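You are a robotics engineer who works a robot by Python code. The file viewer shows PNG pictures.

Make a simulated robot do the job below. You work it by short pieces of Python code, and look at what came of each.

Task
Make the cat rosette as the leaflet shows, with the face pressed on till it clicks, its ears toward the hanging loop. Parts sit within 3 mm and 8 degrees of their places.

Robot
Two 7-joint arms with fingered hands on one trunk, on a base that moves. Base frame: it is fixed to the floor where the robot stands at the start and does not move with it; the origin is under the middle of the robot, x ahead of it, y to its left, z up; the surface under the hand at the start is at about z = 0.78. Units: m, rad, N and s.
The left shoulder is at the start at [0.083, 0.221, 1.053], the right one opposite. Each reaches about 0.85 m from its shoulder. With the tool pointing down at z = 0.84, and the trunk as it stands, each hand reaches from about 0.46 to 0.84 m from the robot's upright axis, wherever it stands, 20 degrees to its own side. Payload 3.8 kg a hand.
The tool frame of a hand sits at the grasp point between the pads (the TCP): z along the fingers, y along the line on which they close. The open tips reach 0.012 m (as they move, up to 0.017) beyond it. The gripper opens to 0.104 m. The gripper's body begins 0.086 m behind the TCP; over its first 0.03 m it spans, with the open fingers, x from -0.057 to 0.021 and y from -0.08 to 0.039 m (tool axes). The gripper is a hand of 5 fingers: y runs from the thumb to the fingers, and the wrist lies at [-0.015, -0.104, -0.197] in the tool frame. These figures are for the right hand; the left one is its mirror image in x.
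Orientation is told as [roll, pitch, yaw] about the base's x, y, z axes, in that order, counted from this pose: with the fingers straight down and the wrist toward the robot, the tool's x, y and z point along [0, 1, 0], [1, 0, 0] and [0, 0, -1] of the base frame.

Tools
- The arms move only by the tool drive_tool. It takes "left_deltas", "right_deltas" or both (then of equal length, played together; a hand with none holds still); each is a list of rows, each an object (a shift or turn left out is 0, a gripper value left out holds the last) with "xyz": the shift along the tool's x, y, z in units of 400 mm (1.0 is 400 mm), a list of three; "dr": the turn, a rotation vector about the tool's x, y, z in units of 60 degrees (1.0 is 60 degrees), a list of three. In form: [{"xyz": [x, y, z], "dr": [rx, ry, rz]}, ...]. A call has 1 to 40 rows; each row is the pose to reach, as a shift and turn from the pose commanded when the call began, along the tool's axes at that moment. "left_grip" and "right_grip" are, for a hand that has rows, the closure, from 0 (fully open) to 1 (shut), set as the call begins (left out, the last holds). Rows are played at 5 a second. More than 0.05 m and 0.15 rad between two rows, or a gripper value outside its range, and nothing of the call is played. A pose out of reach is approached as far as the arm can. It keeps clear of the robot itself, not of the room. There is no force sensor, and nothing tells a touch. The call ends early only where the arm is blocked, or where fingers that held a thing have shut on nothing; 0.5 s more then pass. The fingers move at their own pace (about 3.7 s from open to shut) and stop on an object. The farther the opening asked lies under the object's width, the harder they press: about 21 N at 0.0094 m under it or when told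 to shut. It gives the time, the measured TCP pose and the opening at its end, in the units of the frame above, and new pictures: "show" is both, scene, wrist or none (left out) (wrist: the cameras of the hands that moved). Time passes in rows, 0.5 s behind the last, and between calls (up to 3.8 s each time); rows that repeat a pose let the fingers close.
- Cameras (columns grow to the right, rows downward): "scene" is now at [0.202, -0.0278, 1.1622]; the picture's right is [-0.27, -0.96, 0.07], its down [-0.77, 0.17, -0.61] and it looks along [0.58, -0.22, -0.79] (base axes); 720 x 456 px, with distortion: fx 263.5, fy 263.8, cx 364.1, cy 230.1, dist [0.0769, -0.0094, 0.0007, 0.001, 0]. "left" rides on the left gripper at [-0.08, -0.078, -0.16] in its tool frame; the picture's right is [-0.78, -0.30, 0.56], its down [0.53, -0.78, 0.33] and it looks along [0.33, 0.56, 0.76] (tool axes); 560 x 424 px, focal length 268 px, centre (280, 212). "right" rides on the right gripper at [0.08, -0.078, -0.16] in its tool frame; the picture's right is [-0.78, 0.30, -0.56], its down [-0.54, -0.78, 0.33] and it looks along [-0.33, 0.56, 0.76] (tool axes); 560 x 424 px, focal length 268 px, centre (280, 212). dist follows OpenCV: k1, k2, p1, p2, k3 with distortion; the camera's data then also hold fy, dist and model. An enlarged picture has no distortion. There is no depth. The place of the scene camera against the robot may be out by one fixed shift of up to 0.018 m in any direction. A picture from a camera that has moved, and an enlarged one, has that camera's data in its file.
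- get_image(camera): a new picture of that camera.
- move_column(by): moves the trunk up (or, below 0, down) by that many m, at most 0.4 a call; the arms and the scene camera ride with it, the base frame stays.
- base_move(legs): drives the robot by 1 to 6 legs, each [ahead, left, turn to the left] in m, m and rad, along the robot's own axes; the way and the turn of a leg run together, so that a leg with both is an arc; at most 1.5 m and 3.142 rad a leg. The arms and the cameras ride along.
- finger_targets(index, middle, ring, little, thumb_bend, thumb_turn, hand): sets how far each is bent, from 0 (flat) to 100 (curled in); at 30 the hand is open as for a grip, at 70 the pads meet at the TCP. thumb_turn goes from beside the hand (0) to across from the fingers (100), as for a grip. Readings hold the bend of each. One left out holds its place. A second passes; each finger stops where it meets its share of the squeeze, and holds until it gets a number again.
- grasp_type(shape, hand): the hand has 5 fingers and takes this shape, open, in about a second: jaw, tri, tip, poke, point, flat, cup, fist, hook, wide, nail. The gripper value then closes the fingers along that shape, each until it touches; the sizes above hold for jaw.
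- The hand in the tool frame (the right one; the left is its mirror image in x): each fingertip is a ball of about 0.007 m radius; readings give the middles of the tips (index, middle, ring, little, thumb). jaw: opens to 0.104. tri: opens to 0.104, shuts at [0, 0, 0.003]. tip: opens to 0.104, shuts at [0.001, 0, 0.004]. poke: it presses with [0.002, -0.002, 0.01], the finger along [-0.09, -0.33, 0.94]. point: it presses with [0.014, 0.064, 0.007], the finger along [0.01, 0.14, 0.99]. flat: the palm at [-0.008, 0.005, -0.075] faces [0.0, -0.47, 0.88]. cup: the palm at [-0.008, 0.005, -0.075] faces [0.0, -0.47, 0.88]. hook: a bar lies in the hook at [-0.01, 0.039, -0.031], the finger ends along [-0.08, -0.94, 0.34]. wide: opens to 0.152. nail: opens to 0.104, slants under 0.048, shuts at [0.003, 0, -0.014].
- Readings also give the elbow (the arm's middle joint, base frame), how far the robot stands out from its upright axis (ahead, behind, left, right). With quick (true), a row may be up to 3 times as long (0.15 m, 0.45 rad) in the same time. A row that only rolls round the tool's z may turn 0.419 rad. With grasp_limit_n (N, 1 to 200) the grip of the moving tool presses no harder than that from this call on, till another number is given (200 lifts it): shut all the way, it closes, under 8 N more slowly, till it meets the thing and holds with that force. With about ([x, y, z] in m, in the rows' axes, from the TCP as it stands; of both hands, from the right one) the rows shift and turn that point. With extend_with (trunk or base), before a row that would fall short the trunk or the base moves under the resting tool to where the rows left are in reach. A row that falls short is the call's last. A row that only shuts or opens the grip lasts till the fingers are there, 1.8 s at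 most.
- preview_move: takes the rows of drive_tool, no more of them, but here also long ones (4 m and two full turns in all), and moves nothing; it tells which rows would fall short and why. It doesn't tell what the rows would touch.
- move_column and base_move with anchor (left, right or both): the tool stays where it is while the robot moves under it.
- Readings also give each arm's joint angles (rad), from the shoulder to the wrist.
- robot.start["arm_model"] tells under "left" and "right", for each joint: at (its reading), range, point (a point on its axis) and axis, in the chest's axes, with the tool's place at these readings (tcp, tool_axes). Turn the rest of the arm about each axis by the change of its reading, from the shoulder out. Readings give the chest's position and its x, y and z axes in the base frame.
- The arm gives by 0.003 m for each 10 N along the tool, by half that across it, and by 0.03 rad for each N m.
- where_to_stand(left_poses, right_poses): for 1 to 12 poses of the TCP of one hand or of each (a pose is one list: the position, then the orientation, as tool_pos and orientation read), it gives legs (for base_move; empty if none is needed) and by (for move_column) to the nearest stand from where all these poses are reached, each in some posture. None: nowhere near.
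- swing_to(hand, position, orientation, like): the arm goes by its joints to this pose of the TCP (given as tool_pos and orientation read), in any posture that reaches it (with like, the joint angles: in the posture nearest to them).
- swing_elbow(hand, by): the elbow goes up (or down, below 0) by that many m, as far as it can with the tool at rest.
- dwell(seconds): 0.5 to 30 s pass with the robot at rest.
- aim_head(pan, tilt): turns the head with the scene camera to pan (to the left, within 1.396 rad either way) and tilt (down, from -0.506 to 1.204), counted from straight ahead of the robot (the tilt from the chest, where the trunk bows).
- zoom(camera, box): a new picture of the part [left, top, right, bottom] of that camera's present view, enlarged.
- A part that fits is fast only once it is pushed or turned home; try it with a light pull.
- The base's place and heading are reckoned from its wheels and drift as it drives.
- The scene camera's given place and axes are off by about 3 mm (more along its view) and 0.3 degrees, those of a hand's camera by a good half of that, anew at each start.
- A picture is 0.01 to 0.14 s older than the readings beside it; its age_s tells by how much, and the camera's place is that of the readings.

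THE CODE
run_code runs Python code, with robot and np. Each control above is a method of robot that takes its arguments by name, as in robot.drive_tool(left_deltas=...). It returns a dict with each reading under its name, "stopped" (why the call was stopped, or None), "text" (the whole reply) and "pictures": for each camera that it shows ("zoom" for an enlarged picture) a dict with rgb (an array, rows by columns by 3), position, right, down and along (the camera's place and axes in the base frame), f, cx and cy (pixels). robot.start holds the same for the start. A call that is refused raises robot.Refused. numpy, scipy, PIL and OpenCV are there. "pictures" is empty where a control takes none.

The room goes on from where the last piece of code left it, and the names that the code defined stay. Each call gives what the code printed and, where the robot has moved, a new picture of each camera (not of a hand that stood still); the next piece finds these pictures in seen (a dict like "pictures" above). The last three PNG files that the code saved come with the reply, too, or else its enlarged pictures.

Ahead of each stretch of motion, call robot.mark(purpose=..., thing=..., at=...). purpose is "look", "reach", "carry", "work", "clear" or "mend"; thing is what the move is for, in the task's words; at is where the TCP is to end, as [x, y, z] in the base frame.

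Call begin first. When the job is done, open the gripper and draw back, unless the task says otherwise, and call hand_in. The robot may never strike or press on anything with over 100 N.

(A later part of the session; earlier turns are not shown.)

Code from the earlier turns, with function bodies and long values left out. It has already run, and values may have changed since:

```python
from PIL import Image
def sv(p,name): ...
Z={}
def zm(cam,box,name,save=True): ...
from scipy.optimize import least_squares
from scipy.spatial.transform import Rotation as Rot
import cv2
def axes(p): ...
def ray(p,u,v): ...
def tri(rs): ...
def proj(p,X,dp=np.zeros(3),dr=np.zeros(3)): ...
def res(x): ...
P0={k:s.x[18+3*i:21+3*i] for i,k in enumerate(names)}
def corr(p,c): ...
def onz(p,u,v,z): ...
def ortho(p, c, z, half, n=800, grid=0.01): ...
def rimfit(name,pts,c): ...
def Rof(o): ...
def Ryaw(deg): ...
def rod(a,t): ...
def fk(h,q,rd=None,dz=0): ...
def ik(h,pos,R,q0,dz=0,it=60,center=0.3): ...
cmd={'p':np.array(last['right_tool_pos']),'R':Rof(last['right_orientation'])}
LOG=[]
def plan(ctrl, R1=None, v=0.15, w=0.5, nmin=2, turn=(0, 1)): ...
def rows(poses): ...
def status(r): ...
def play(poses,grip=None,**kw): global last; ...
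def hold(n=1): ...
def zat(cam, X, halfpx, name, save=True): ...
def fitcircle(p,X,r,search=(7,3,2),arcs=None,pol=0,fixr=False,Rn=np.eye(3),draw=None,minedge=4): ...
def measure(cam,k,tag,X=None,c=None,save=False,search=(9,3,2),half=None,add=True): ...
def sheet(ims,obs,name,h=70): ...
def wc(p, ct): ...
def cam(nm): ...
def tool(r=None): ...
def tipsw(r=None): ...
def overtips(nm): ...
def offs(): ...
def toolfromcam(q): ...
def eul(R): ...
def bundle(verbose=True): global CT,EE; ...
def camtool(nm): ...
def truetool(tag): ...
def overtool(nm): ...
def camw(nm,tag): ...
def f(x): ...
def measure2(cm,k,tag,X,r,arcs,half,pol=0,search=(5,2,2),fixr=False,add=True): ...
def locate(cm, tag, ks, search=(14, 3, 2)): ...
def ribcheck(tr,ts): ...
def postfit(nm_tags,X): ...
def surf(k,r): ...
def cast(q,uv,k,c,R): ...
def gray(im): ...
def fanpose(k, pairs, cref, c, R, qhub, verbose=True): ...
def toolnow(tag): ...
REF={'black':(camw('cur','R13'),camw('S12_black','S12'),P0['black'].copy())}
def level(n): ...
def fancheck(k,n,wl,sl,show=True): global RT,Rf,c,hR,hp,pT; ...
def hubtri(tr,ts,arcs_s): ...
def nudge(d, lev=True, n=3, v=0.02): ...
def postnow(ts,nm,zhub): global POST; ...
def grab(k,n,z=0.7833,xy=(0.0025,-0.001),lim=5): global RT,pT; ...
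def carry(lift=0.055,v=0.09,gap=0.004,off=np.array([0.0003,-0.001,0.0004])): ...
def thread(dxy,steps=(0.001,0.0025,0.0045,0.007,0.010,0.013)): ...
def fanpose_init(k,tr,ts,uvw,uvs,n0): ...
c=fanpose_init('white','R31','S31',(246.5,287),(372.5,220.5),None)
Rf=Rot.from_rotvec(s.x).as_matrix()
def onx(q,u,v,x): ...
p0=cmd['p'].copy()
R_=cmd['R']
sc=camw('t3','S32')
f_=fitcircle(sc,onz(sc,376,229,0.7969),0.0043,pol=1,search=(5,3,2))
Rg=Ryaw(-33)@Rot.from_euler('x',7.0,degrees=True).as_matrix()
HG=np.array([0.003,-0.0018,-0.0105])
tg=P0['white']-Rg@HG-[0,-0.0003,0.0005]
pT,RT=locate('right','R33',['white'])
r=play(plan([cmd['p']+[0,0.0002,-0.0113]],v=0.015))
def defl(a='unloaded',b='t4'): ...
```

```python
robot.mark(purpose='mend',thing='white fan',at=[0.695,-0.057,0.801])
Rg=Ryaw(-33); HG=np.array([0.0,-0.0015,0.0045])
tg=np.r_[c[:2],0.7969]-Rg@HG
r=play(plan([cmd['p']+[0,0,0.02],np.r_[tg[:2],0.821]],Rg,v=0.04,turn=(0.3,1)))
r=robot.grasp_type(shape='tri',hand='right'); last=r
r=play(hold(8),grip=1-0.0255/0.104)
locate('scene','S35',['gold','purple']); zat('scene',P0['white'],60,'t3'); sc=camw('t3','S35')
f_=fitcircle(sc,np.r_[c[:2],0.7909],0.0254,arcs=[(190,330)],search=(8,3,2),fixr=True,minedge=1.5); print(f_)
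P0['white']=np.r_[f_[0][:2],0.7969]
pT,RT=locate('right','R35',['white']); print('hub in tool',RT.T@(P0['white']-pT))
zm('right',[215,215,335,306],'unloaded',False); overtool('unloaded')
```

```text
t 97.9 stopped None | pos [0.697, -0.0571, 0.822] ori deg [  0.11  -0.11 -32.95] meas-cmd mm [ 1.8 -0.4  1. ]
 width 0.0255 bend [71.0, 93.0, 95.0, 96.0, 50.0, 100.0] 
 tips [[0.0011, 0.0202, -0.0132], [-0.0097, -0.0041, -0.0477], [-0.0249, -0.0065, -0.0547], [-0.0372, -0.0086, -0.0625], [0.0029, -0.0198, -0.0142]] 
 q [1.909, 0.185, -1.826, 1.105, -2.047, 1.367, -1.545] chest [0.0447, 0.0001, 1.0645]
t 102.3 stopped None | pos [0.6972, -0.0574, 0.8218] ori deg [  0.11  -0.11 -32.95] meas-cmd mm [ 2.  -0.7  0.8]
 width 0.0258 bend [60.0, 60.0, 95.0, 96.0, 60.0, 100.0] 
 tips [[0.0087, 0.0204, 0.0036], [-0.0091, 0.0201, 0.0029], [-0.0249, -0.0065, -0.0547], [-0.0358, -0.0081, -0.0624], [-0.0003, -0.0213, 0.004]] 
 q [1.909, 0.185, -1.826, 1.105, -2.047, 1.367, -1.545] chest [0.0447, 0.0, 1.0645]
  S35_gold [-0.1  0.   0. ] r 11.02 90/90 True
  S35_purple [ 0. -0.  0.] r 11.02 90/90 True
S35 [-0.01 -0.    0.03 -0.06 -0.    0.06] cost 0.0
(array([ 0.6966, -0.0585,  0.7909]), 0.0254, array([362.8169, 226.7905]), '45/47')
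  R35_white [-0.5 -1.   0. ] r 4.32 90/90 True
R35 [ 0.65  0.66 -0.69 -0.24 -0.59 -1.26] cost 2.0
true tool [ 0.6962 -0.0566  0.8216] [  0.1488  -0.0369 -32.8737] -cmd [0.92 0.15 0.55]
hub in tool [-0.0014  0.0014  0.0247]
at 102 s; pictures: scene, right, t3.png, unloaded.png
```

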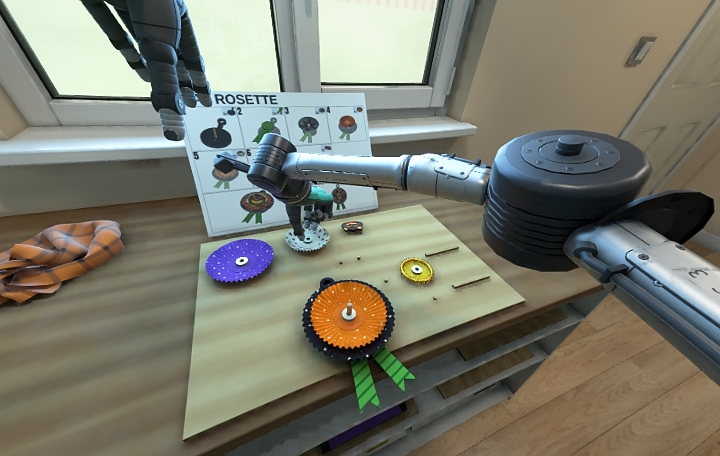

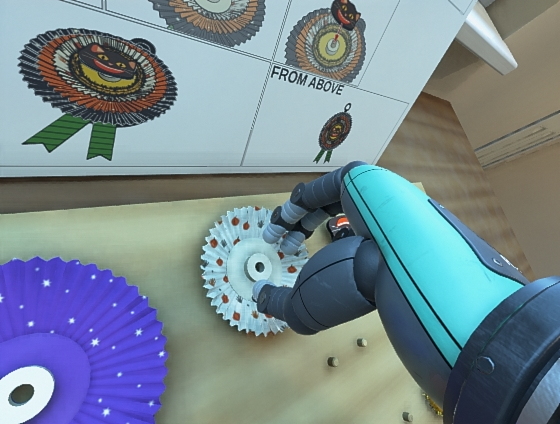

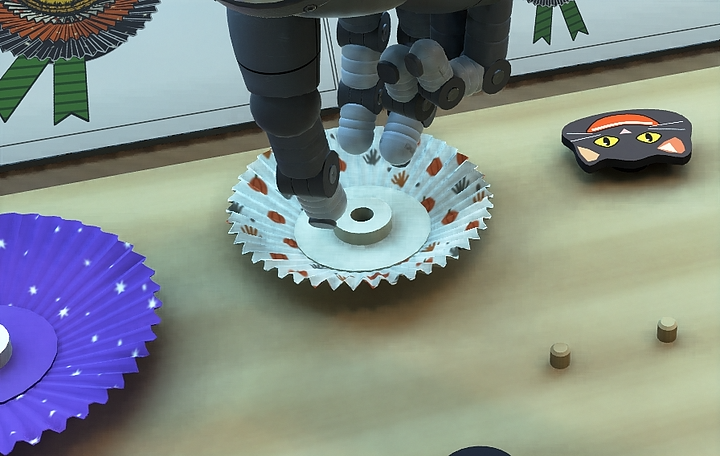

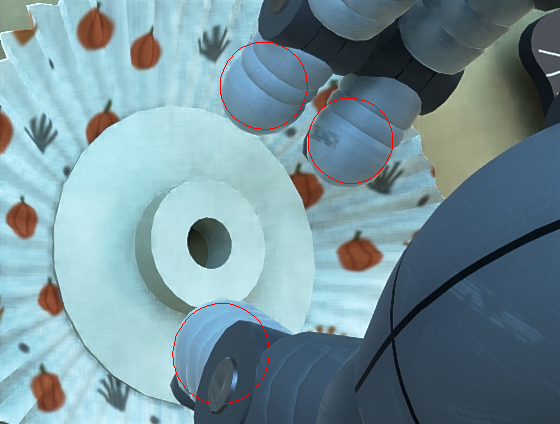

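```python
zm('right',[130,150,410,362],'ref_white',False); Z['ref_white_s']=Z['t3']
REF['white']=(camw('ref_white','R35'),camw('ref_white_s','S35'),P0['white'].copy())
want=P0['white']-RT@[0,-0.0002,0.004]
r=play(plan([cmd['p']+(want-pT)*[1,1,0.4],cmd['p']+want-pT],v=0.018))
hp=np.array([0,-0.0002,0.005]); hR=RT.T
fancheck('white',36,[],['gold','purple'])
def fkoff(n=2):
    for l in LOG[-n:]:
        p,R,_,_=fk('right',l[1]['right_joint angles'],l[1]); print(l[1]['time_s'],'fk-cmd',((p-l[0]['p'])*1000).round(1),eul(R).round(2))
fkoff()
```

```text
t 103.7 stopped None | pos [0.6955, -0.059, 0.8041] ori deg [  0.11  -0.11 -32.95] meas-cmd mm [-0.3 -0.2  3.8]
 width 0.0258 bend [60.0, 60.0, 95.0, 96.0, 60.0, 100.0] 
 tips [[0.0087, 0.0204, 0.0036], [-0.0091, 0.0201, 0.0029], [-0.0249, -0.0065, -0.0547], [-0.0358, -0.0081, -0.0624], [0.001, -0.0207, 0.0027]] 
 q [1.88, 0.185, -1.841, 1.101, -2.066, 1.34, -1.527] chest [0.0446, 0.0, 1.0645]
  S36_gold [-0. -0.  0.] r 11.03 90/90 True
  S36_purple [ 0.1 -0.1  0. ] r 11.04 90/90 True
S36 [-0.02  0.03  0.   -0.04  0.04  0.11] cost 0.0
white centre [ 0.6961 -0.0584  0.7981] euler [-0.54 -1.85 -0.04] matches [21, 23] median res 0.37 hub 90/90 [-0.7  0.4]
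in tool [0.0005 0.0005 0.0058] normal [-0.0065 -0.0304 -0.9995] 
hole bottom - post top mm [225.6   43.46 -50.36]
102.3 fk-cmd [1.7 0.3 1.2] [  0.09  -0.09 -32.87]
103.7 fk-cmd [0.9 0.6 2.7] [  0.18  -0.08 -32.83]
at 104 s; pictures: scene, right, t3.png, t4.png
```

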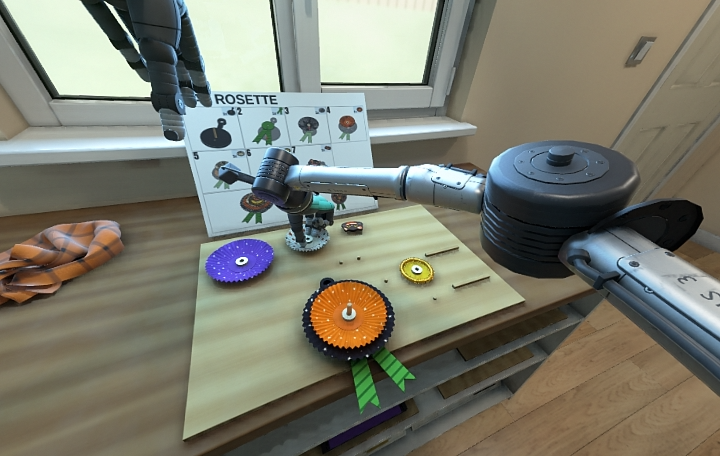

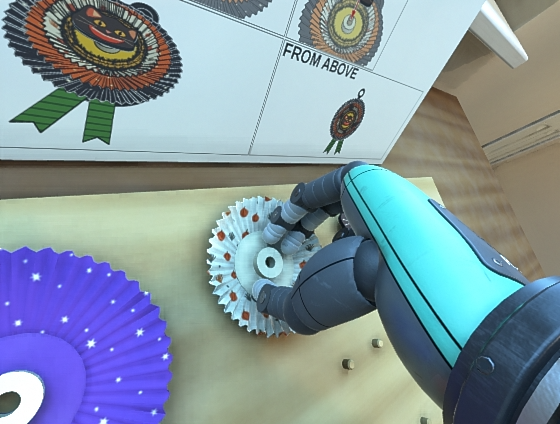

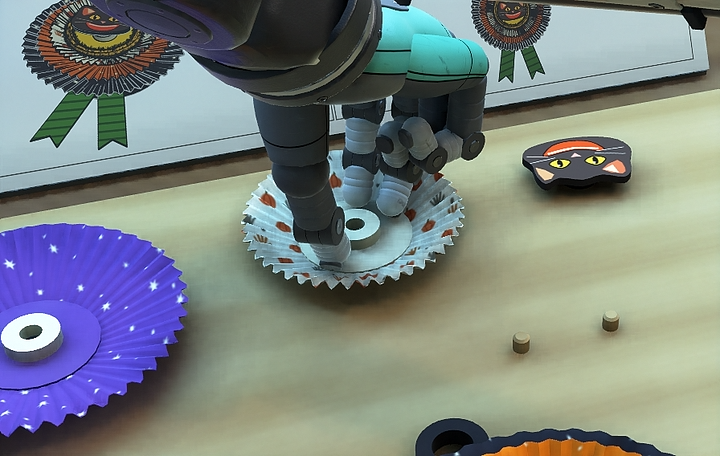

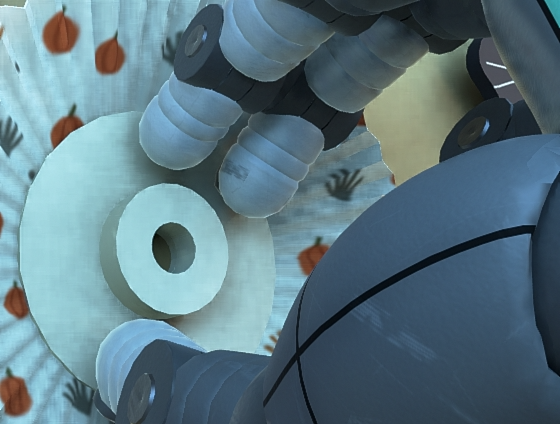

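```python
robot.mark(purpose='reach',thing='white fan',at=[0.696,-0.058,0.802])
p0=cmd['p'].copy(); R_=cmd['R']
r=play([(p0+[0,0,dz],R_) for dz in (0,0,0,0.0002,0.0004,0.0005,0.0005)],grip=1.0,grasp_limit_n=2.5)
fancheck('white',37,[],['gold','purple']); fkoff()
def tipsfan():
    for t in ((tipsw()-tool()[0]+pT-c)@Rf)[[0,1,4]]: print('tip in fan frame: r %.4f z %.4f az %.0f'%(np.linalg.norm(t[:2]),t[2],np.degrees(np.arctan2(t[1],t[0]))))
tipsfan()
```

```text
t 105.9 stopped None | pos [0.6952, -0.0586, 0.8039] ori deg [  0.23  -0.11 -32.95] meas-cmd mm [-0.6  0.2  3.1]
 width 0.0126 bend [64.0, 65.0, 98.0, 99.0, 65.0, 100.0] 
 tips [[0.0097, 0.0143, 0.005], [-0.0086, 0.0127, 0.0044], [-0.0246, -0.0064, -0.059], [-0.0353, -0.0079, -0.0652], [-0.0001, -0.015, 0.003]] 
 q [1.88, 0.185, -1.841, 1.101, -2.066, 1.34, -1.525] chest [0.0444, 0.0001, 1.0645]
  S37_gold [-0.   0.1  0. ] r 11.03 90/90 True
  S37_purple [-0.  0.  0.] r 11.03 90/90 True
S37 [-0.01 -0.01  0.03 -0.05 -0.01  0.02] cost 0.0
white centre [ 0.6951 -0.0574  0.7975] euler [ 0.09 -0.64  0.37] matches [26, 23] median res 0.31 hub 90/90 [-0.4  0.3]
in tool [ 0.0005 -0.0005  0.0061] normal [-0.0033 -0.0067 -1.    ] 
hole bottom - post top mm [224.42  44.55 -50.98]
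103.7 fk-cmd [0.9 0.6 2.7] [  0.18  -0.08 -32.83]
105.9 fk-cmd [0.9 0.7 2.4] [  0.25  -0.1  -32.93]
tip in fan frame: r 0.0174 z 0.0010 az -1
tip in fan frame: r 0.0160 z 0.0016 az -68
tip in fan frame: r 0.0145 z 0.0032 az 149
at 106 s; pictures: scene, right, t3.png, t4.png
```

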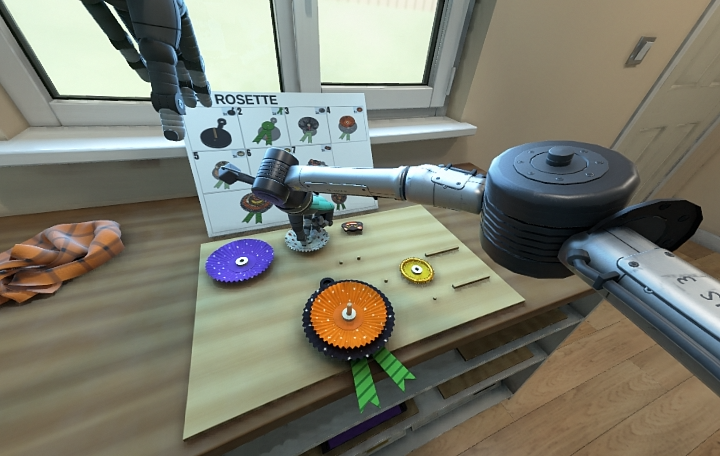

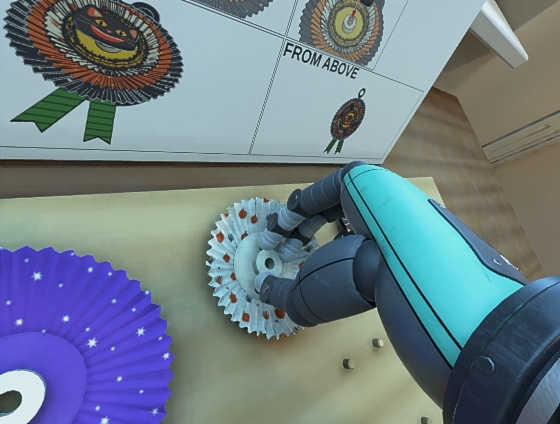

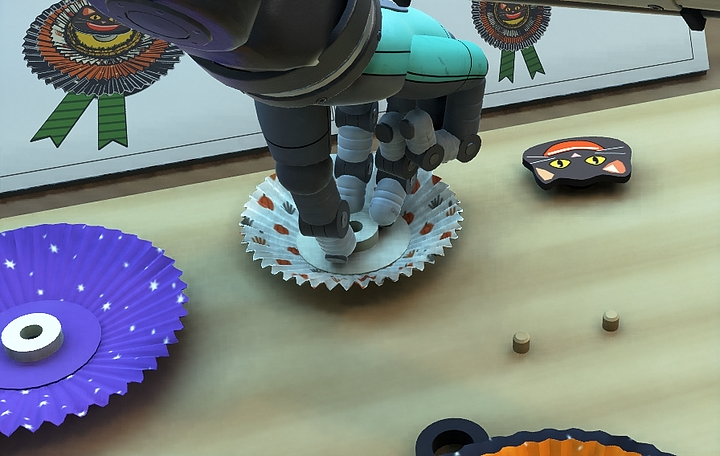

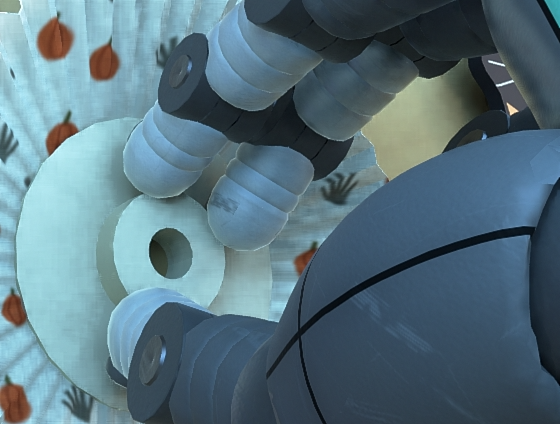

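```python
p0=cmd['p'].copy(); R_=cmd['R']
r=play([(p0+[0,0,dz],R_) for dz in (0,0.0004,0.0008,0.0011)],grip=1.0,grasp_limit_n=1.0)
fancheck('white',38,[],['gold','purple']); fkoff(); tipsfan()
```

```text
t 107.2 stopped None | pos [0.696, -0.0591, 0.8034] ori deg [  0.11  -0.11 -32.95] meas-cmd mm [ 0.2 -0.3  1.5]
 width 0.0143 bend [64.0, 65.0, 97.0, 98.0, 65.0, 100.0] 
 tips [[0.0088, 0.0134, 0.0034], [-0.0089, 0.014, 0.0031], [-0.0253, -0.0067, -0.0568], [-0.0374, -0.0078, -0.0641], [-0.0001, -0.015, 0.003]] 
 q [1.883, 0.19, -1.841, 1.108, -2.065, 1.342, -1.525] chest [0.0447, 0.0001, 1.0645]
  S38_gold [-0.1  0.   0. ] r 11.04 90/90 True
  S38_purple [-0. -0.  0.] r 11.02 90/90 True
S38 [-0.    0.02  0.03 -0.04 -0.01  0.08] cost 0.0
white centre [ 0.6945 -0.0585  0.7977] euler [ 0.75 -0.71  0.1 ] matches [28, 25] median res 0.44 hub 90/90 [-0.9  0.4]
in tool [ 0.0005 -0.001   0.0064] normal [-0.0151 -0.0029 -0.9999] 
hole bottom - post top mm [223.75  43.61 -50.82]
105.9 fk-cmd [0.9 0.7 2.4] [  0.25  -0.1  -32.93]
107.2 fk-cmd [ 0.5 -0.4  2.3] [  0.21  -0.08 -32.91]
tip in fan frame: r 0.0166 z 0.0029 az -3
tip in fan frame: r 0.0177 z 0.0034 az -65
tip in fan frame: r 0.0140 z 0.0034 az 149
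at 107 s; pictures: scene, t3.png, t4.png
```

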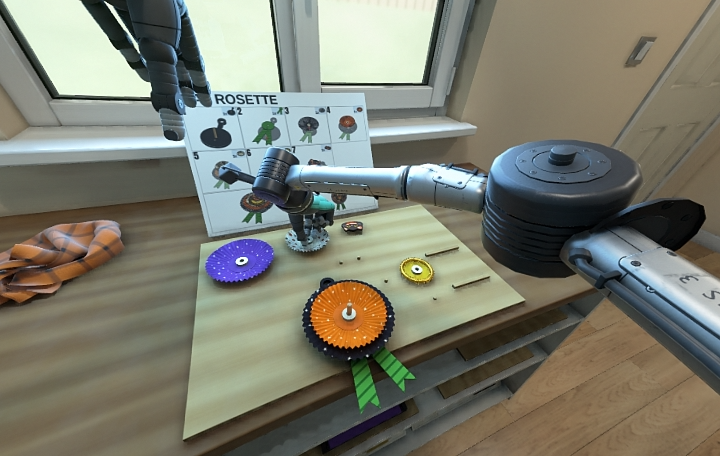

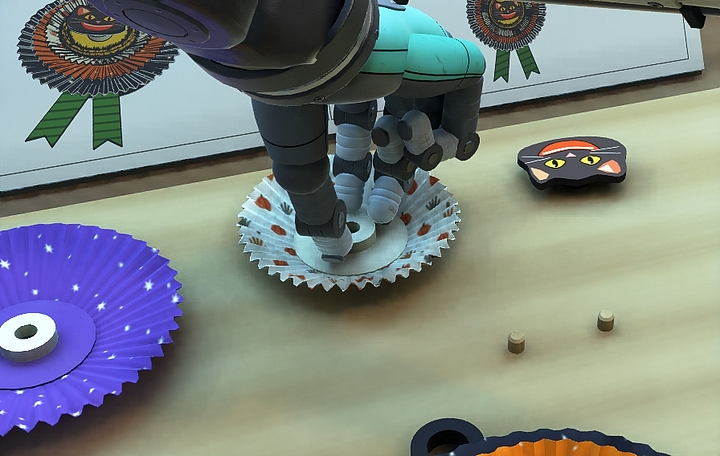

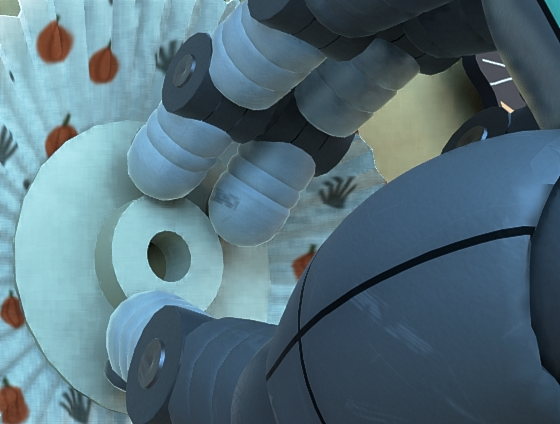

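```python
robot.mark(purpose='carry',thing='white fan',at=[0.470,-0.103,0.832])
p0=cmd['p'].copy(); R_=cmd['R']
r=play([(p0+[0,0,dz],R_) for dz in (0.001,0.003,0.006,0.009)])
if r['stopped']: cmd['p'],cmd['R']=tool()
try: fancheck('white',39,[],['gold','purple']); tipsfan()
except Exception as e: print(e)
```

```text
t 108.6 stopped stopped in row 4 (right hand): the held thing left the tool; the commanded pose is now the measured one | pos [0.6957, -0.0585, 0.8103] ori deg [  0.11  -0.11 -32.95] meas-cmd mm [-0.1  0.3 -0.6]
 width 0.0002 bend [69.0, 70.0, 95.0, 96.0, 69.0, 100.0] 
 tips [[0.0091, 0.0051, 0.0049], [-0.0089, 0.0072, 0.004], [-0.0245, -0.0069, -0.0569], [-0.0358, -0.0079, -0.0613], [-0.0004, -0.0082, 0.0025]] 
 q [1.895, 0.192, -1.834, 1.114, -2.058, 1.354, -1.531] chest [0.0448, 0.0, 1.0645]
time_s: 108.6
left_tool_pos: [0.5551, 0.0574, 1.0958]
left_orientation: [-0.002, 0.001, -0.001]
left_width: 0.1037
left_shape: jaw
left_bend: [30.0, 30.0, 30.0, 30.0, 30.0, 97.0]
left_fingertips: [[-0.0059, 0.0577, 0.0033], [0.0108, 0.0582, 0.0043], [0.0279, 0.0602, 0.0003], [0.0434, 0.0571, -0.0187], [-0.0005, -0.0591, 0.0017]]
left_joint angles: [1.827, 0.356, -0.841, 1.655, 0.946, -2.007, 0.929]
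left_elbow: [0.3623, 0.3027, 1.0756]
right_tool_pos: [0.6957, -0.0585, 0.8103]
right_orientation: [0.002, -0.002, -0.575]
right_width: 0.0002
right_shape: tri
right_bend: [69.0, 70.0, 95.0, 96.0, 69.0, 100.0]
right_fingertips: [[0.0091, 0.0051, 0.0049], [-0.0089, 0.0072, 0.004], [-0.0245, -0.0069, -0.0569], [-0.0358, -0.0079, -0.0613], [-0.0004, -0.0082, 0.0025]]
right_joint angles: [1.895, 0.192, -1.834, 1.114, -2.058, 1.354, -1.531]
right_elbow: [0.375, -0.2489, 1.0662]
right joints allow a turn about the tool's z of: [0.524, -1.047]
trunk travel left (down, up): [-0.144, 0.313]
robot x, y, heading: [0.0022, 0.0043, 0.002]
stands out: [0.737, 0.316, 0.378, 0.324]
chest position: [0.0448, 0.0, 1.0645]
chest axes: [[0.9675, 0.0, -0.2529], [0.0, 1.0, 0.0], [0.2529, 0.0, 0.9675]]
head pan, tilt: [-0.278, 0.4]
stopped in row 4 (right hand): the held thing left the tool; the commanded pose is now the measured one
  S39_gold [-0.  0.  0.] r 11.03 90/90 True
  S39_purple [ 0. -0.  0.] r 11.02 90/90 True
S39 [-0.01  0.    0.02 -0.06  0.    0.06] cost 0.0
white centre [ 0.6957 -0.0587  0.7964] euler [-0.08 -0.33  0.24] matches [23, 26] median res 0.23 hub 38/90 [-0.4  0.3]
in tool [-0.0002  0.0003  0.0148] normal [ 0.0001 -0.0041 -1.    ] 
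hole bottom - post top mm [224.93  43.29 -52.09]
tip in fan frame: r 0.0105 z 0.0099 az 29
tip in fan frame: r 0.0112 z 0.0108 az -84
tip in fan frame: r 0.0084 z 0.0124 az 148
at 109 s; pictures: scene, right, t3.png, t4.png
```

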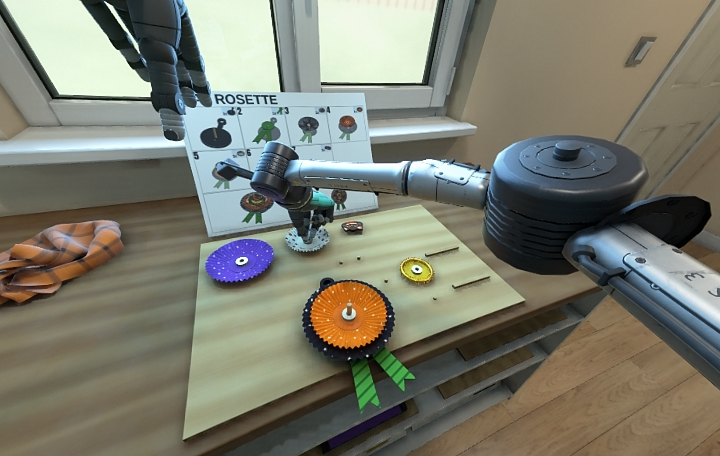

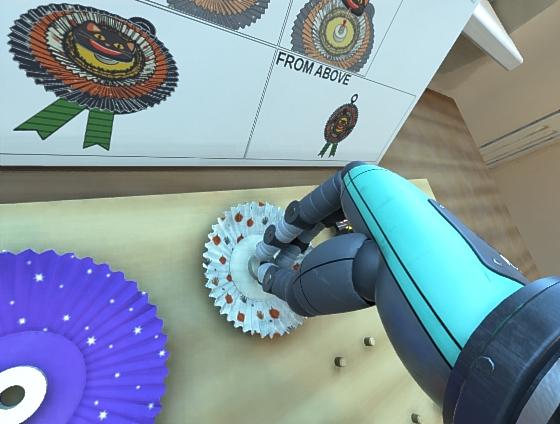

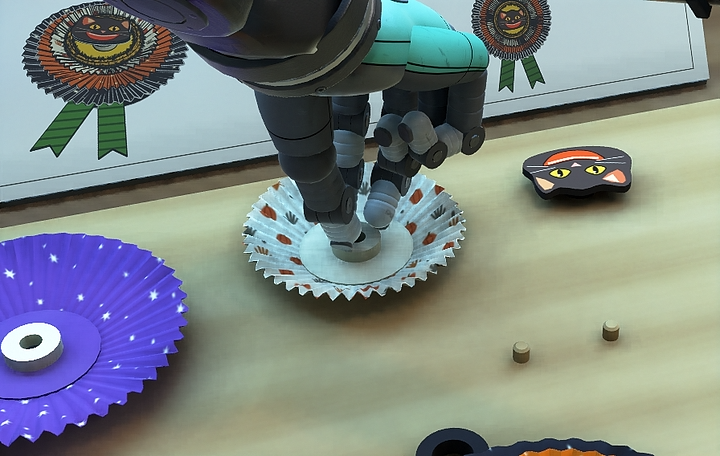

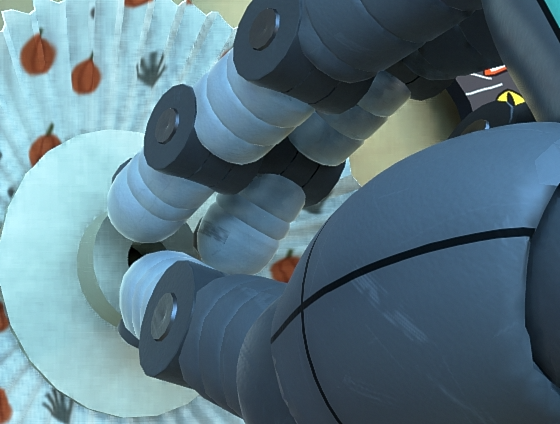

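```python
sc=camw('t3','S39'); f_=fitcircle(sc,np.r_[c[:2],0.7909],0.0254,arcs=[(100,300)],search=(6,3,2),fixr=True,minedge=1.5); print(f_)
P0['white']=np.r_[f_[0][:2],0.7969]
robot.mark(purpose='mend',thing='white fan',at=[0.679,-0.047,0.801])
Rg=Ryaw(-33)@Rot.from_euler('x',1.5,degrees=True).as_matrix(); HG=np.array([0.0,0.0205,0.0037])
tg=P0['white']-Rg@HG
r=play(plan([cmd['p']+[0,0,0.012],np.r_[tg[:2],0.820]],Rg,nmin=6),grip=1-0.065/0.104,grasp_limit_n=8)
pT,RT=locate('right','R40',['white']); print('hub in tool after descent',RT.T@(P0['white']+[0,0,pT[2]-tg[2]]-pT))
zm('right',[200,190,370,350],'unloaded',False); overtool('unloaded'); zat('scene',P0['white'],60,'t3')
```

```text
(array([ 0.6949, -0.0585,  0.7909]), 0.0254, array([356.5215, 246.903 ]), '51/67')
t 110.2 stopped None | pos [0.6764, -0.0475, 0.8214] ori deg [ -0.11   1.55 -32.83] meas-cmd mm [-1.4 -0.2  1.4]
 width 0.065 bend [45.0, 45.0, 95.0, 96.0, 45.0, 99.0] 
 tips [[0.0094, 0.0396, 0.0038], [-0.0079, 0.0382, 0.0041], [-0.0245, -0.0069, -0.0569], [-0.0358, -0.0079, -0.0613], [0.0001, -0.0407, 0.0025]] 
 q [1.916, 0.206, -1.817, 1.182, -2.03, 1.401, -1.508] chest [0.0447, 0.0001, 1.0645]
  R40_white [0.3 1.3 0. ] r 4.28 90/90 True
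R40 [-0.25 -0.62  0.68 -0.75  0.55 -0.76] cost 0.5
true tool [ 0.6771 -0.0476  0.8213] [ -0.0698   1.5141 -32.7776] -cmd [-0.7  -0.22  1.27]
hub in tool after descent [0.0005 0.021  0.0037]
at 110 s; pictures: scene, right, unloaded.png, t3.png
```

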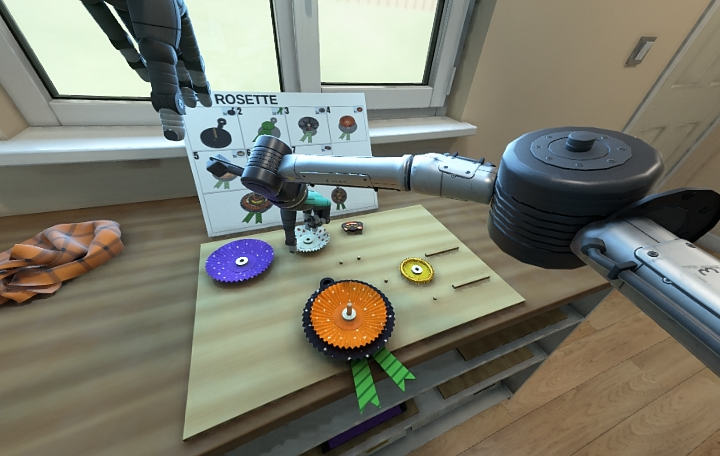

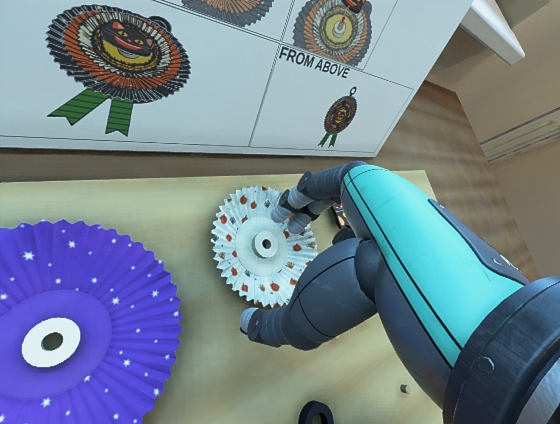

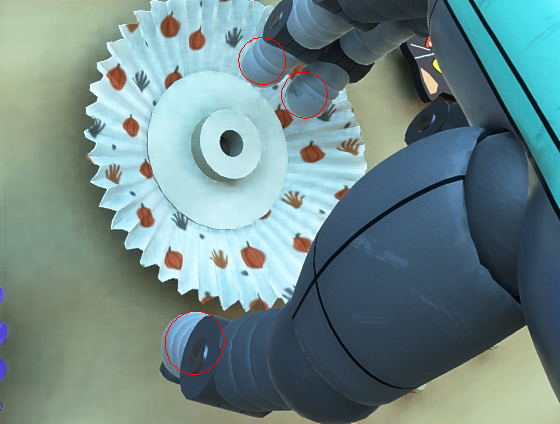

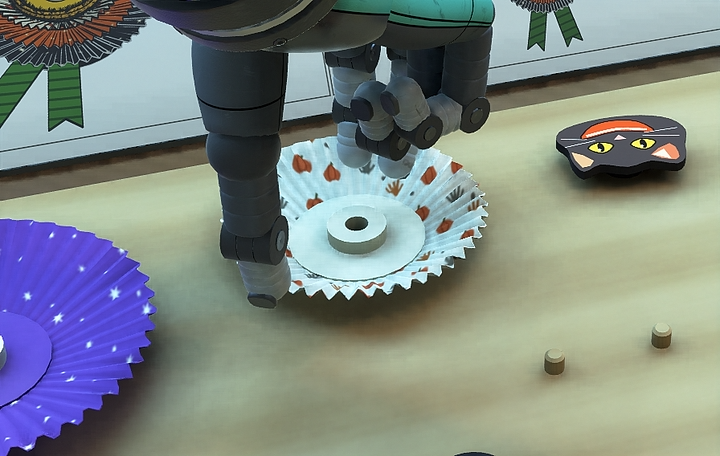

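```python
zm('right',[130,130,410,342],'ref_white',False); Z['ref_white_s']=Z['t3']; EE['S40']=EE['S39']
REF['white']=(camw('ref_white','R40'),camw('ref_white_s','S40'),P0['white'].copy())
robot.mark(purpose='reach',thing='white fan',at=[0.678,-0.047,0.801])
want=P0['white']-RT@[0.0003,0.0203,0.0037]
r=play(plan([cmd['p']+(want-pT)*[1,1,0.4],cmd['p']+want-pT],v=0.018))
hp=np.array([0.0003,0.0203,0.005]); hR=RT.T
fancheck('white',41,[],['gold','purple'],show=False); fkoff(); tipsfan()
if hp[2]<0.0062 and Rf[2,2]>0.999:
    r=play(hold(6),grip=1.0,grasp_limit_n=3)
    fancheck('white',42,[],['gold','purple']); fkoff(1); tipsfan()
sv(Z['t5'],'t5.png')
```

```text
t 111.9 stopped None | pos [0.676, -0.0476, 0.8025] ori deg [  0.     1.32 -32.72] meas-cmd mm [-2.5 -0.   2.6]
 width 0.0651 bend [45.0, 45.0, 95.0, 96.0, 45.0, 99.0] 
 tips [[0.0094, 0.0396, 0.0038], [-0.0093, 0.0382, 0.004], [-0.0245, -0.0069, -0.0569], [-0.0358, -0.0079, -0.0613], [0.0001, -0.0407, 0.0025]] 
 q [1.887, 0.197, -1.833, 1.169, -2.051, 1.377, -1.491] chest [0.0444, 0.0001, 1.0646]
  S41_gold [0. 0. 0.] r 11.04 90/90 True
  S41_purple [0.1 0.  0. ] r 11.04 90/90 True
S41 [-0.04 -0.01  0.02 -0.07  0.04  0.04] cost 0.0
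white centre [ 0.6952 -0.0586  0.797 ] euler [ 0.12 -0.12 -0.09] matches [24, 18] median res 0.15 hub 90/90 [-0.1  0. ]
in tool [0.     0.0211 0.0057] normal [-0.0034 -0.024  -0.9997] 
hole bottom - post top mm [224.37  43.34 -51.55]
110.2 fk-cmd [-0.1 -0.1  1.3] [ -0.09   1.5  -32.78]
111.9 fk-cmd [-0.3  0.1  3.1] [ -0.12   1.3  -32.83]
tip in fan frame: r 0.0208 z 0.0015 az -6
tip in fan frame: r 0.0195 z 0.0014 az -61
tip in fan frame: r 0.0617 z 0.0047 az 147
t 114.0 stopped None | pos [0.6761, -0.0474, 0.8025] ori deg [ -0.06   1.32 -32.77] meas-cmd mm [-2.4  0.2  2.6]
 width 0.0523 bend [50.0, 51.0, 98.0, 99.0, 51.0, 100.0] 
 tips [[0.0089, 0.0329, 0.004], [-0.0082, 0.0317, 0.0038], [-0.0252, -0.0073, -0.0604], [-0.0367, -0.0068, -0.0664], [0.0002, -0.0353, 0.0025]] 
 q [1.887, 0.195, -1.834, 1.169, -2.051, 1.377, -1.489] chest [0.0443, 0.0001, 1.0645]
  S42_gold [0. 0. 0.] r 11.04 90/90 True
  S42_purple [0.1 0.  0. ] r 11.03 90/90 True
S42 [-0.03 -0.02 -0.01 -0.09  0.06  0.04] cost 0.0
white centre [ 0.6924 -0.0566  0.7971] euler [ 0.15 -0.04  0.63] matches [25, 16] median res 0.08 hub 90/90 [-0.1  0. ]
in tool [0.0001 0.0179 0.0057] normal [-0.0036 -0.0222 -0.9997] 
hole bottom - post top mm [221.59  45.34 -51.41]
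114.0 fk-cmd [-0.8  1.1  2.8] [ -0.11   1.27 -32.81]
tip in fan frame: r 0.0174 z 0.0013 az -3
tip in fan frame: r 0.0161 z 0.0016 az -64
tip in fan frame: r 0.0531 z 0.0043 az 146
at 114 s; pictures: scene, right, t3.png, t4.png, t5.png
```

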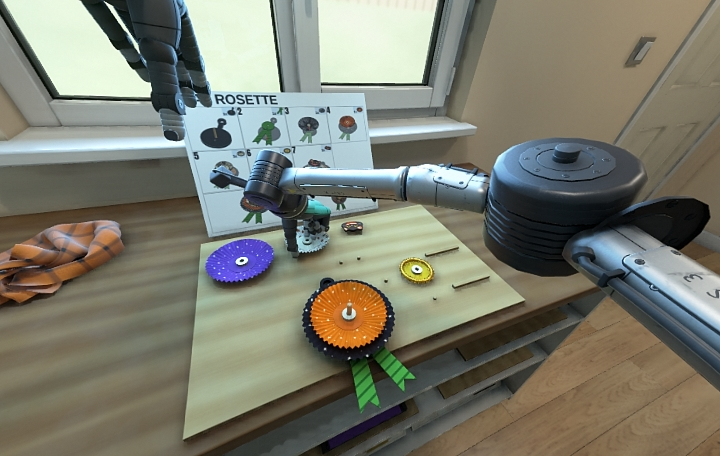

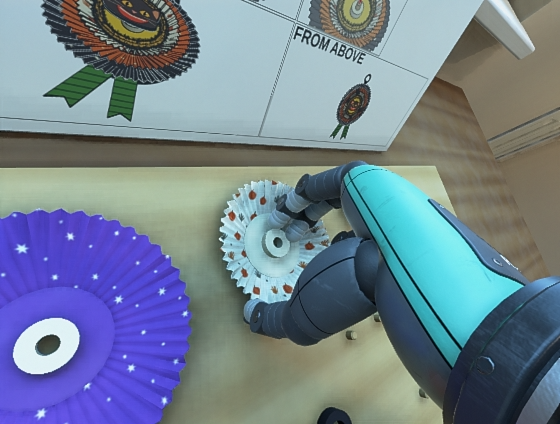

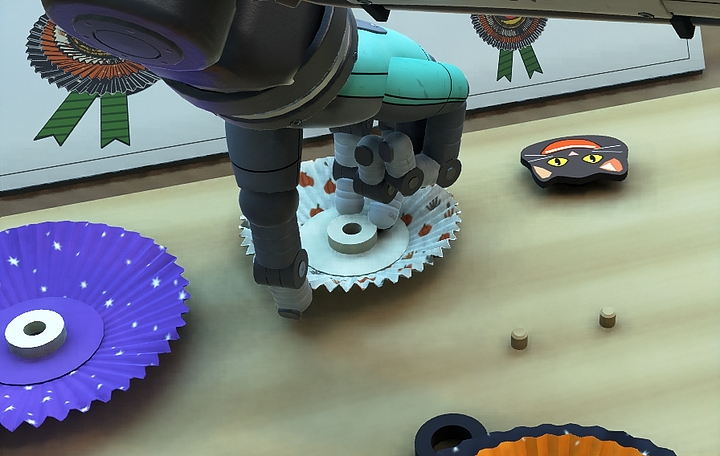

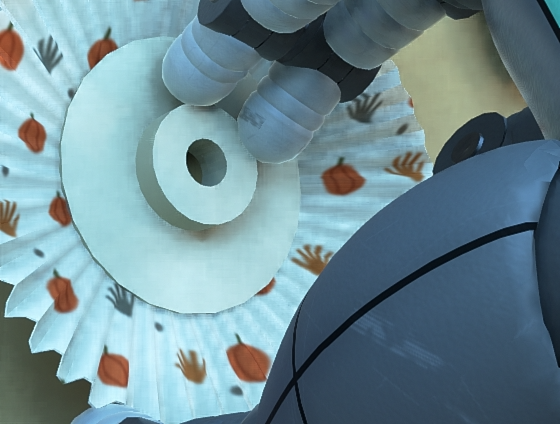

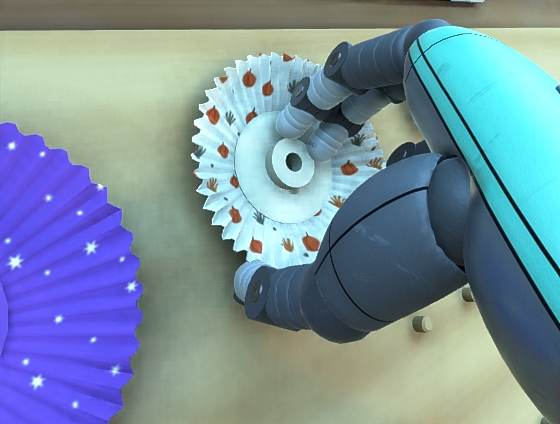

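```python
robot.mark(purpose='carry',thing='white fan',at=[0.456,-0.092,0.836])
p0=cmd['p'].copy(); R_=cmd['R']
r=play([(p0+[0,0,dz],R_) for dz in (0.001,0.003,0.007,0.012,0.016)])
if r['stopped']: cmd['p'],cmd['R']=tool()
try: fancheck('white',43,[],['gold','purple']); tipsfan()
except Exception as e: print(e)
```

```text
t 115.6 stopped stopped in row 5 (right hand): the held thing left the tool; the commanded pose is now the measured one | pos [0.677, -0.0469, 0.8161] ori deg [ -0.11   1.49 -32.83] meas-cmd mm [-1.5  0.7  0.2]
 width 0.0355 bend [56.0, 57.0, 95.0, 96.0, 57.0, 100.0] 
 tips [[0.009, 0.0251, 0.0037], [-0.0087, 0.0245, 0.0041], [-0.0259, -0.0065, -0.0547], [-0.0366, -0.0078, -0.0613], [0.0002, -0.0261, 0.0034]] 
 q [1.908, 0.199, -1.82, 1.171, -2.033, 1.395, -1.508] chest [0.0448, 0.0, 1.0645]
time_s: 115.6
left_tool_pos: [0.5551, 0.0574, 1.0958]
left_orientation: [-0.002, 0.001, -0.001]
left_width: 0.1037
left_shape: jaw
left_bend: [30.0, 30.0, 30.0, 30.0, 30.0, 97.0]
left_fingertips: [[-0.0059, 0.0577, 0.0033], [0.0108, 0.0582, 0.0043], [0.0279, 0.0602, 0.0003], [0.0434, 0.0571, -0.0187], [-0.0005, -0.0591, 0.0017]]
left_joint angles: [1.827, 0.356, -0.841, 1.655, 0.946, -2.007, 0.929]
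left_elbow: [0.3623, 0.3027, 1.0756]
right_tool_pos: [0.677, -0.0469, 0.8161]
right_orientation: [-0.002, 0.026, -0.573]
right_width: 0.0355
right_shape: tri
right_bend: [56.0, 57.0, 95.0, 96.0, 57.0, 100.0]
right_fingertips: [[0.009, 0.0251, 0.0037], [-0.0087, 0.0245, 0.0041], [-0.0259, -0.0065, -0.0547], [-0.0366, -0.0078, -0.0613], [0.0002, -0.0261, 0.0034]]
right_joint angles: [1.908, 0.199, -1.82, 1.171, -2.033, 1.395, -1.508]
right_elbow: [0.3713, -0.2496, 1.0663]
right joints allow a turn about the tool's z of: [0.698, -1.222]
trunk travel left (down, up): [-0.144, 0.313]
robot x, y, heading: [0.0022, 0.0043, 0.002]
stands out: [0.731, 0.316, 0.378, 0.325]
chest position: [0.0448, 0.0, 1.0645]
chest axes: [[0.9675, 0.0, -0.253], [0.0, 1.0, 0.0], [0.253, 0.0, 0.9675]]
head pan, tilt: [-0.278, 0.4]
stopped in row 5 (right hand): the held thing left the tool; the commanded pose is now the measured one
  S43_gold [-0.1  0.   0. ] r 11.04 90/90 True
  S43_purple [-0. -0.  0.] r 11.03 90/90 True
S43 [ 0.02 -0.    0.01 -0.05 -0.01  0.05] cost 0.0
white centre [ 0.6875 -0.0466  0.8264] euler [19.76 12.76  9.58] matches [5, 0] median res 0.01 hub 30/90 [-0. -0.]
in tool [ 0.0063  0.0082 -0.0096] normal [-0.1106  0.3576 -0.9273] 
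hole bottom - post top mm [214.64  57.77 -21.42]
tip in fan frame: r 0.0207 z -0.0065 az -36
tip in fan frame: r 0.0255 z -0.0052 az -79
tip in fan frame: r 0.0286 z -0.0236 az 156
at 116 s; pictures: scene, right, t3.png, t4.png
```

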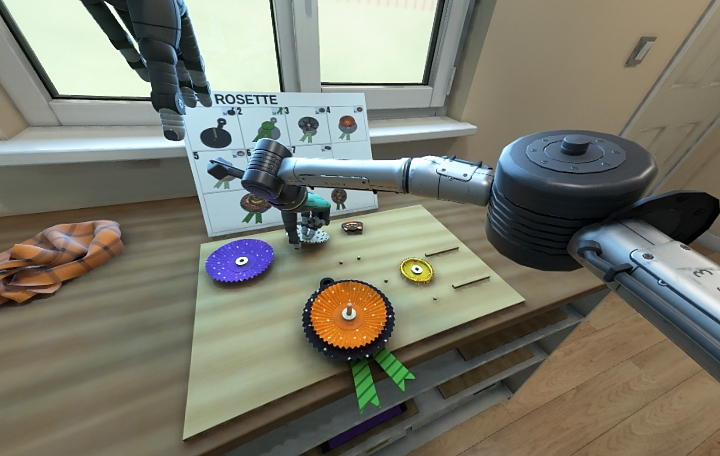

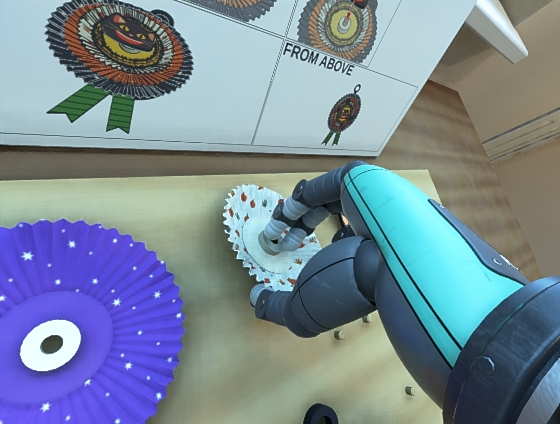

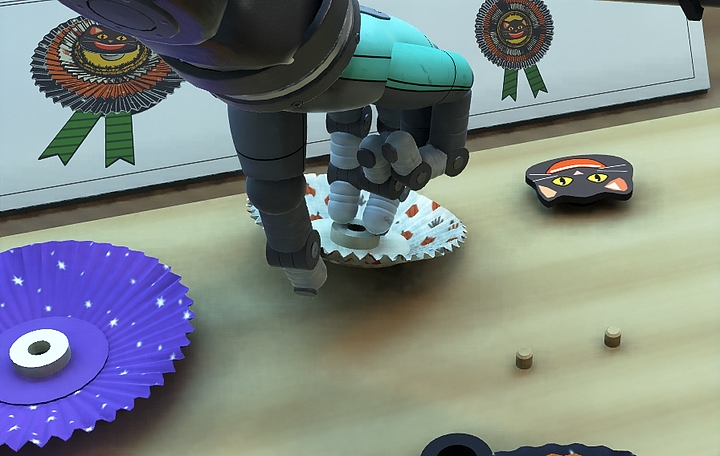

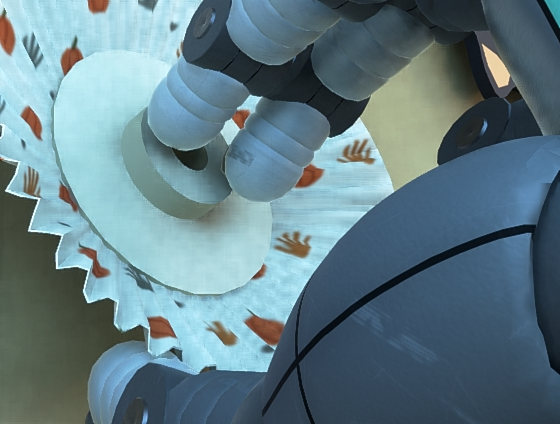

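```python
zat('scene',P0['white']+[0,0,0.01],35,'t3'); zm('right',[190,165,380,309],'t4')
```

```text
at 116 s; pictures: t3.png, t4.png
```

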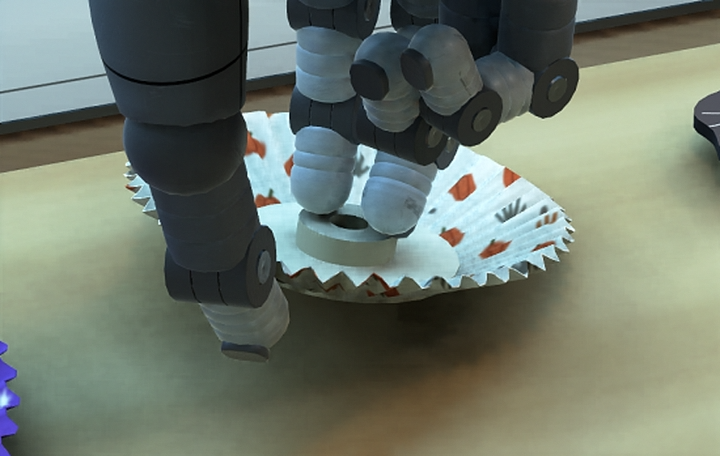

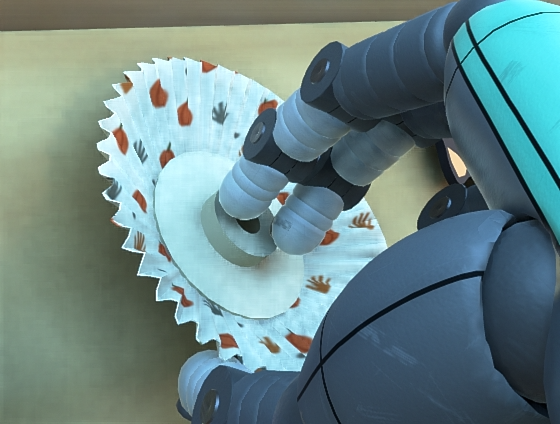

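```python
pT,RT=toolnow('R43')
qw=camw('t4','R43'); sc=camw('t3','S43')
c,e=tri([ray(qw,249,222),ray(sc,349,221)]); print(c,e)
best=None
zm('right',[150,130,430,342],'t5',False)
for tl in (15,22,29):
  for rl in (-12,0,12):
    Ri=Rot.from_rotvec(RT[:,0]*np.radians(tl)+RT[:,1]*np.radians(rl)).as_matrix()
    try:
        f_=fitcircle(qw,c-0.006*Ri[:,2],0.0254,Rn=Ri,search=(10,4,2),fixr=True,minedge=2); print(tl,rl,f_[0],f_[3])
    except Exception as ex: print(ex)
pts=[(155,200),(170,158),(205,152),(175,268),(215,305),(255,318),(290,305)]
rimp=[(97,146),(108,205),(135,273),(157,300),(178,322),(112,100),(138,65)]
rs=[(124,172),(574,229),(560,262),(522,275),(245,112)]
def f(x):
    R=Rot.from_rotvec([x[0],x[1],0]).as_matrix(); n=R[:,2]; out=[]
    for q,pp,h,rad in [(qw,pts,-0.006,0.0254),(qw,rimp,0.0056,0.0493),(sc,rs,0.0056,0.0493)]:
        for uv in pp:
            o,d=ray(q,*uv); X=o+d*((c+h*n-o)@n)/(d@n); out.append(1000*(np.linalg.norm(X-c-h*n)-rad))
    return out
s=least_squares(f,[0.1,0.3]); Rf=Rot.from_rotvec([*s.x,0]).as_matrix(); print(np.degrees(s.x),np.round(s.fun,1),'normal in tool',RT.T@Rf[:,2],'centre in tool',RT.T@(c-pT))
a=np.linspace(0,6.3,100)
for rad,h in [(0.0254,-0.008),(0.049,0.0035)]: print('lowest',(c+np.c_[rad*np.cos(a),rad*np.sin(a),0*a+h]@Rf.T)[:,2].min())
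tipsfan(); overtool('t4')
```

```text
[ 0.6948 -0.057   0.8067] [np.float64(0.16), np.float64(0.16)]
15 -12 [ 0.6944 -0.059   0.8006] 26/90
15 0 [ 0.6949 -0.0568  0.8005] 40/90
15 12 [ 0.6966 -0.0541  0.8012] 29/90
22 -12 [ 0.6911 -0.0586  0.8018] 32/90
22 0 [ 0.6935 -0.0547  0.8012] 38/90
22 12 [ 0.6942 -0.0537  0.8016] 18/90
29 -12 [ 0.6905 -0.0558  0.8024] 23/90
29 0 [ 0.6932 -0.0553  0.8011] 25/90
29 12 [ 0.6936 -0.0547  0.8013] 20/90
[12.7231 14.0725] [ 0.6  1.  -0.4  1.3 -0.  -0.9 -1.   0.7 -0.1  0.4 -0.6 -1.3 -0.4  0.6 -0.8 -0.1  0.2 -2.1  1.3] normal in tool [-0.0537  0.2963 -0.9536] centre in tool [0.0014 0.0204 0.0098]
lowest 0.7909182555291091
lowest 0.794121839587013
tip in fan frame: r 0.0083 z 0.0068 az 38
tip in fan frame: r 0.0100 z 0.0072 az -111
tip in fan frame: r 0.0464 z -0.0076 az 149
at 116 s; pictures: t4.png
```

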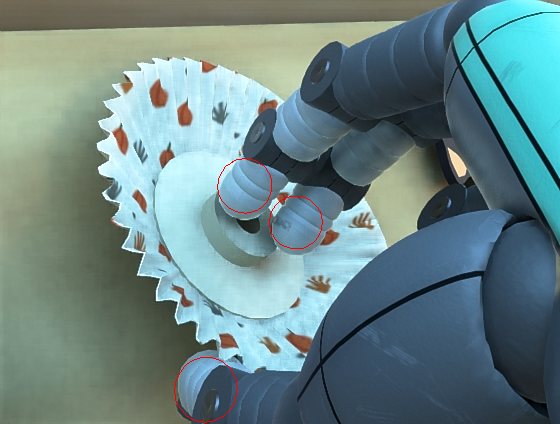

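```python
robot.mark(purpose='mend',thing='white fan',at=[0.694,-0.057,0.800])
p0=cmd['p'].copy(); R_=cmd['R']; Rg=Ryaw(-33); p1=np.array([0.693,-0.056,0.821])
pl=[(p0,R_)]*2+[(p0+[0,0,0.002],R_),(p0+[0,0,0.004],R_),(p0+[0,0,0.005],Rg)]+[(p0+[0,0,0.005]+t*(p1-p0-[0,0,0.005]),Rg) for t in (0.1,0.35,0.65,0.9,1)]
r=play(pl,grip=0.0,grasp_limit_n=8)
locate('scene','S44',['gold','purple']); zat('scene',P0['white'],60,'t3'); zm('right',[170,170,400,380],'t4')
```

```text
t 119.6 stopped None | pos [0.6956, -0.0547, 0.8209] ori deg [ -0.17   0.   -32.83] meas-cmd mm [ 2.6  1.3 -0.1]
 width 0.097 bend [31.0, 30.0, 95.0, 96.0, 35.0, 97.0] 
 tips [[0.0088, 0.0571, 0.0029], [-0.0091, 0.0591, 0.0035], [-0.0251, -0.008, -0.0552], [-0.0361, -0.0077, -0.0627], [-0.0001, -0.0589, 0.0015]] 
 q [1.909, 0.185, -1.826, 1.108, -2.047, 1.372, -1.545] chest [0.0448, 0.0, 1.0645]
  S44_gold [-0.  0.  0.] r 11.02 90/90 True
  S44_purple [ 0. -0.  0.] r 11.02 90/90 True
S44 [-0.01 -0.    0.03 -0.06  0.    0.06] cost 0.0
at 124 s; pictures: scene, right, t3.png, t4.png
```

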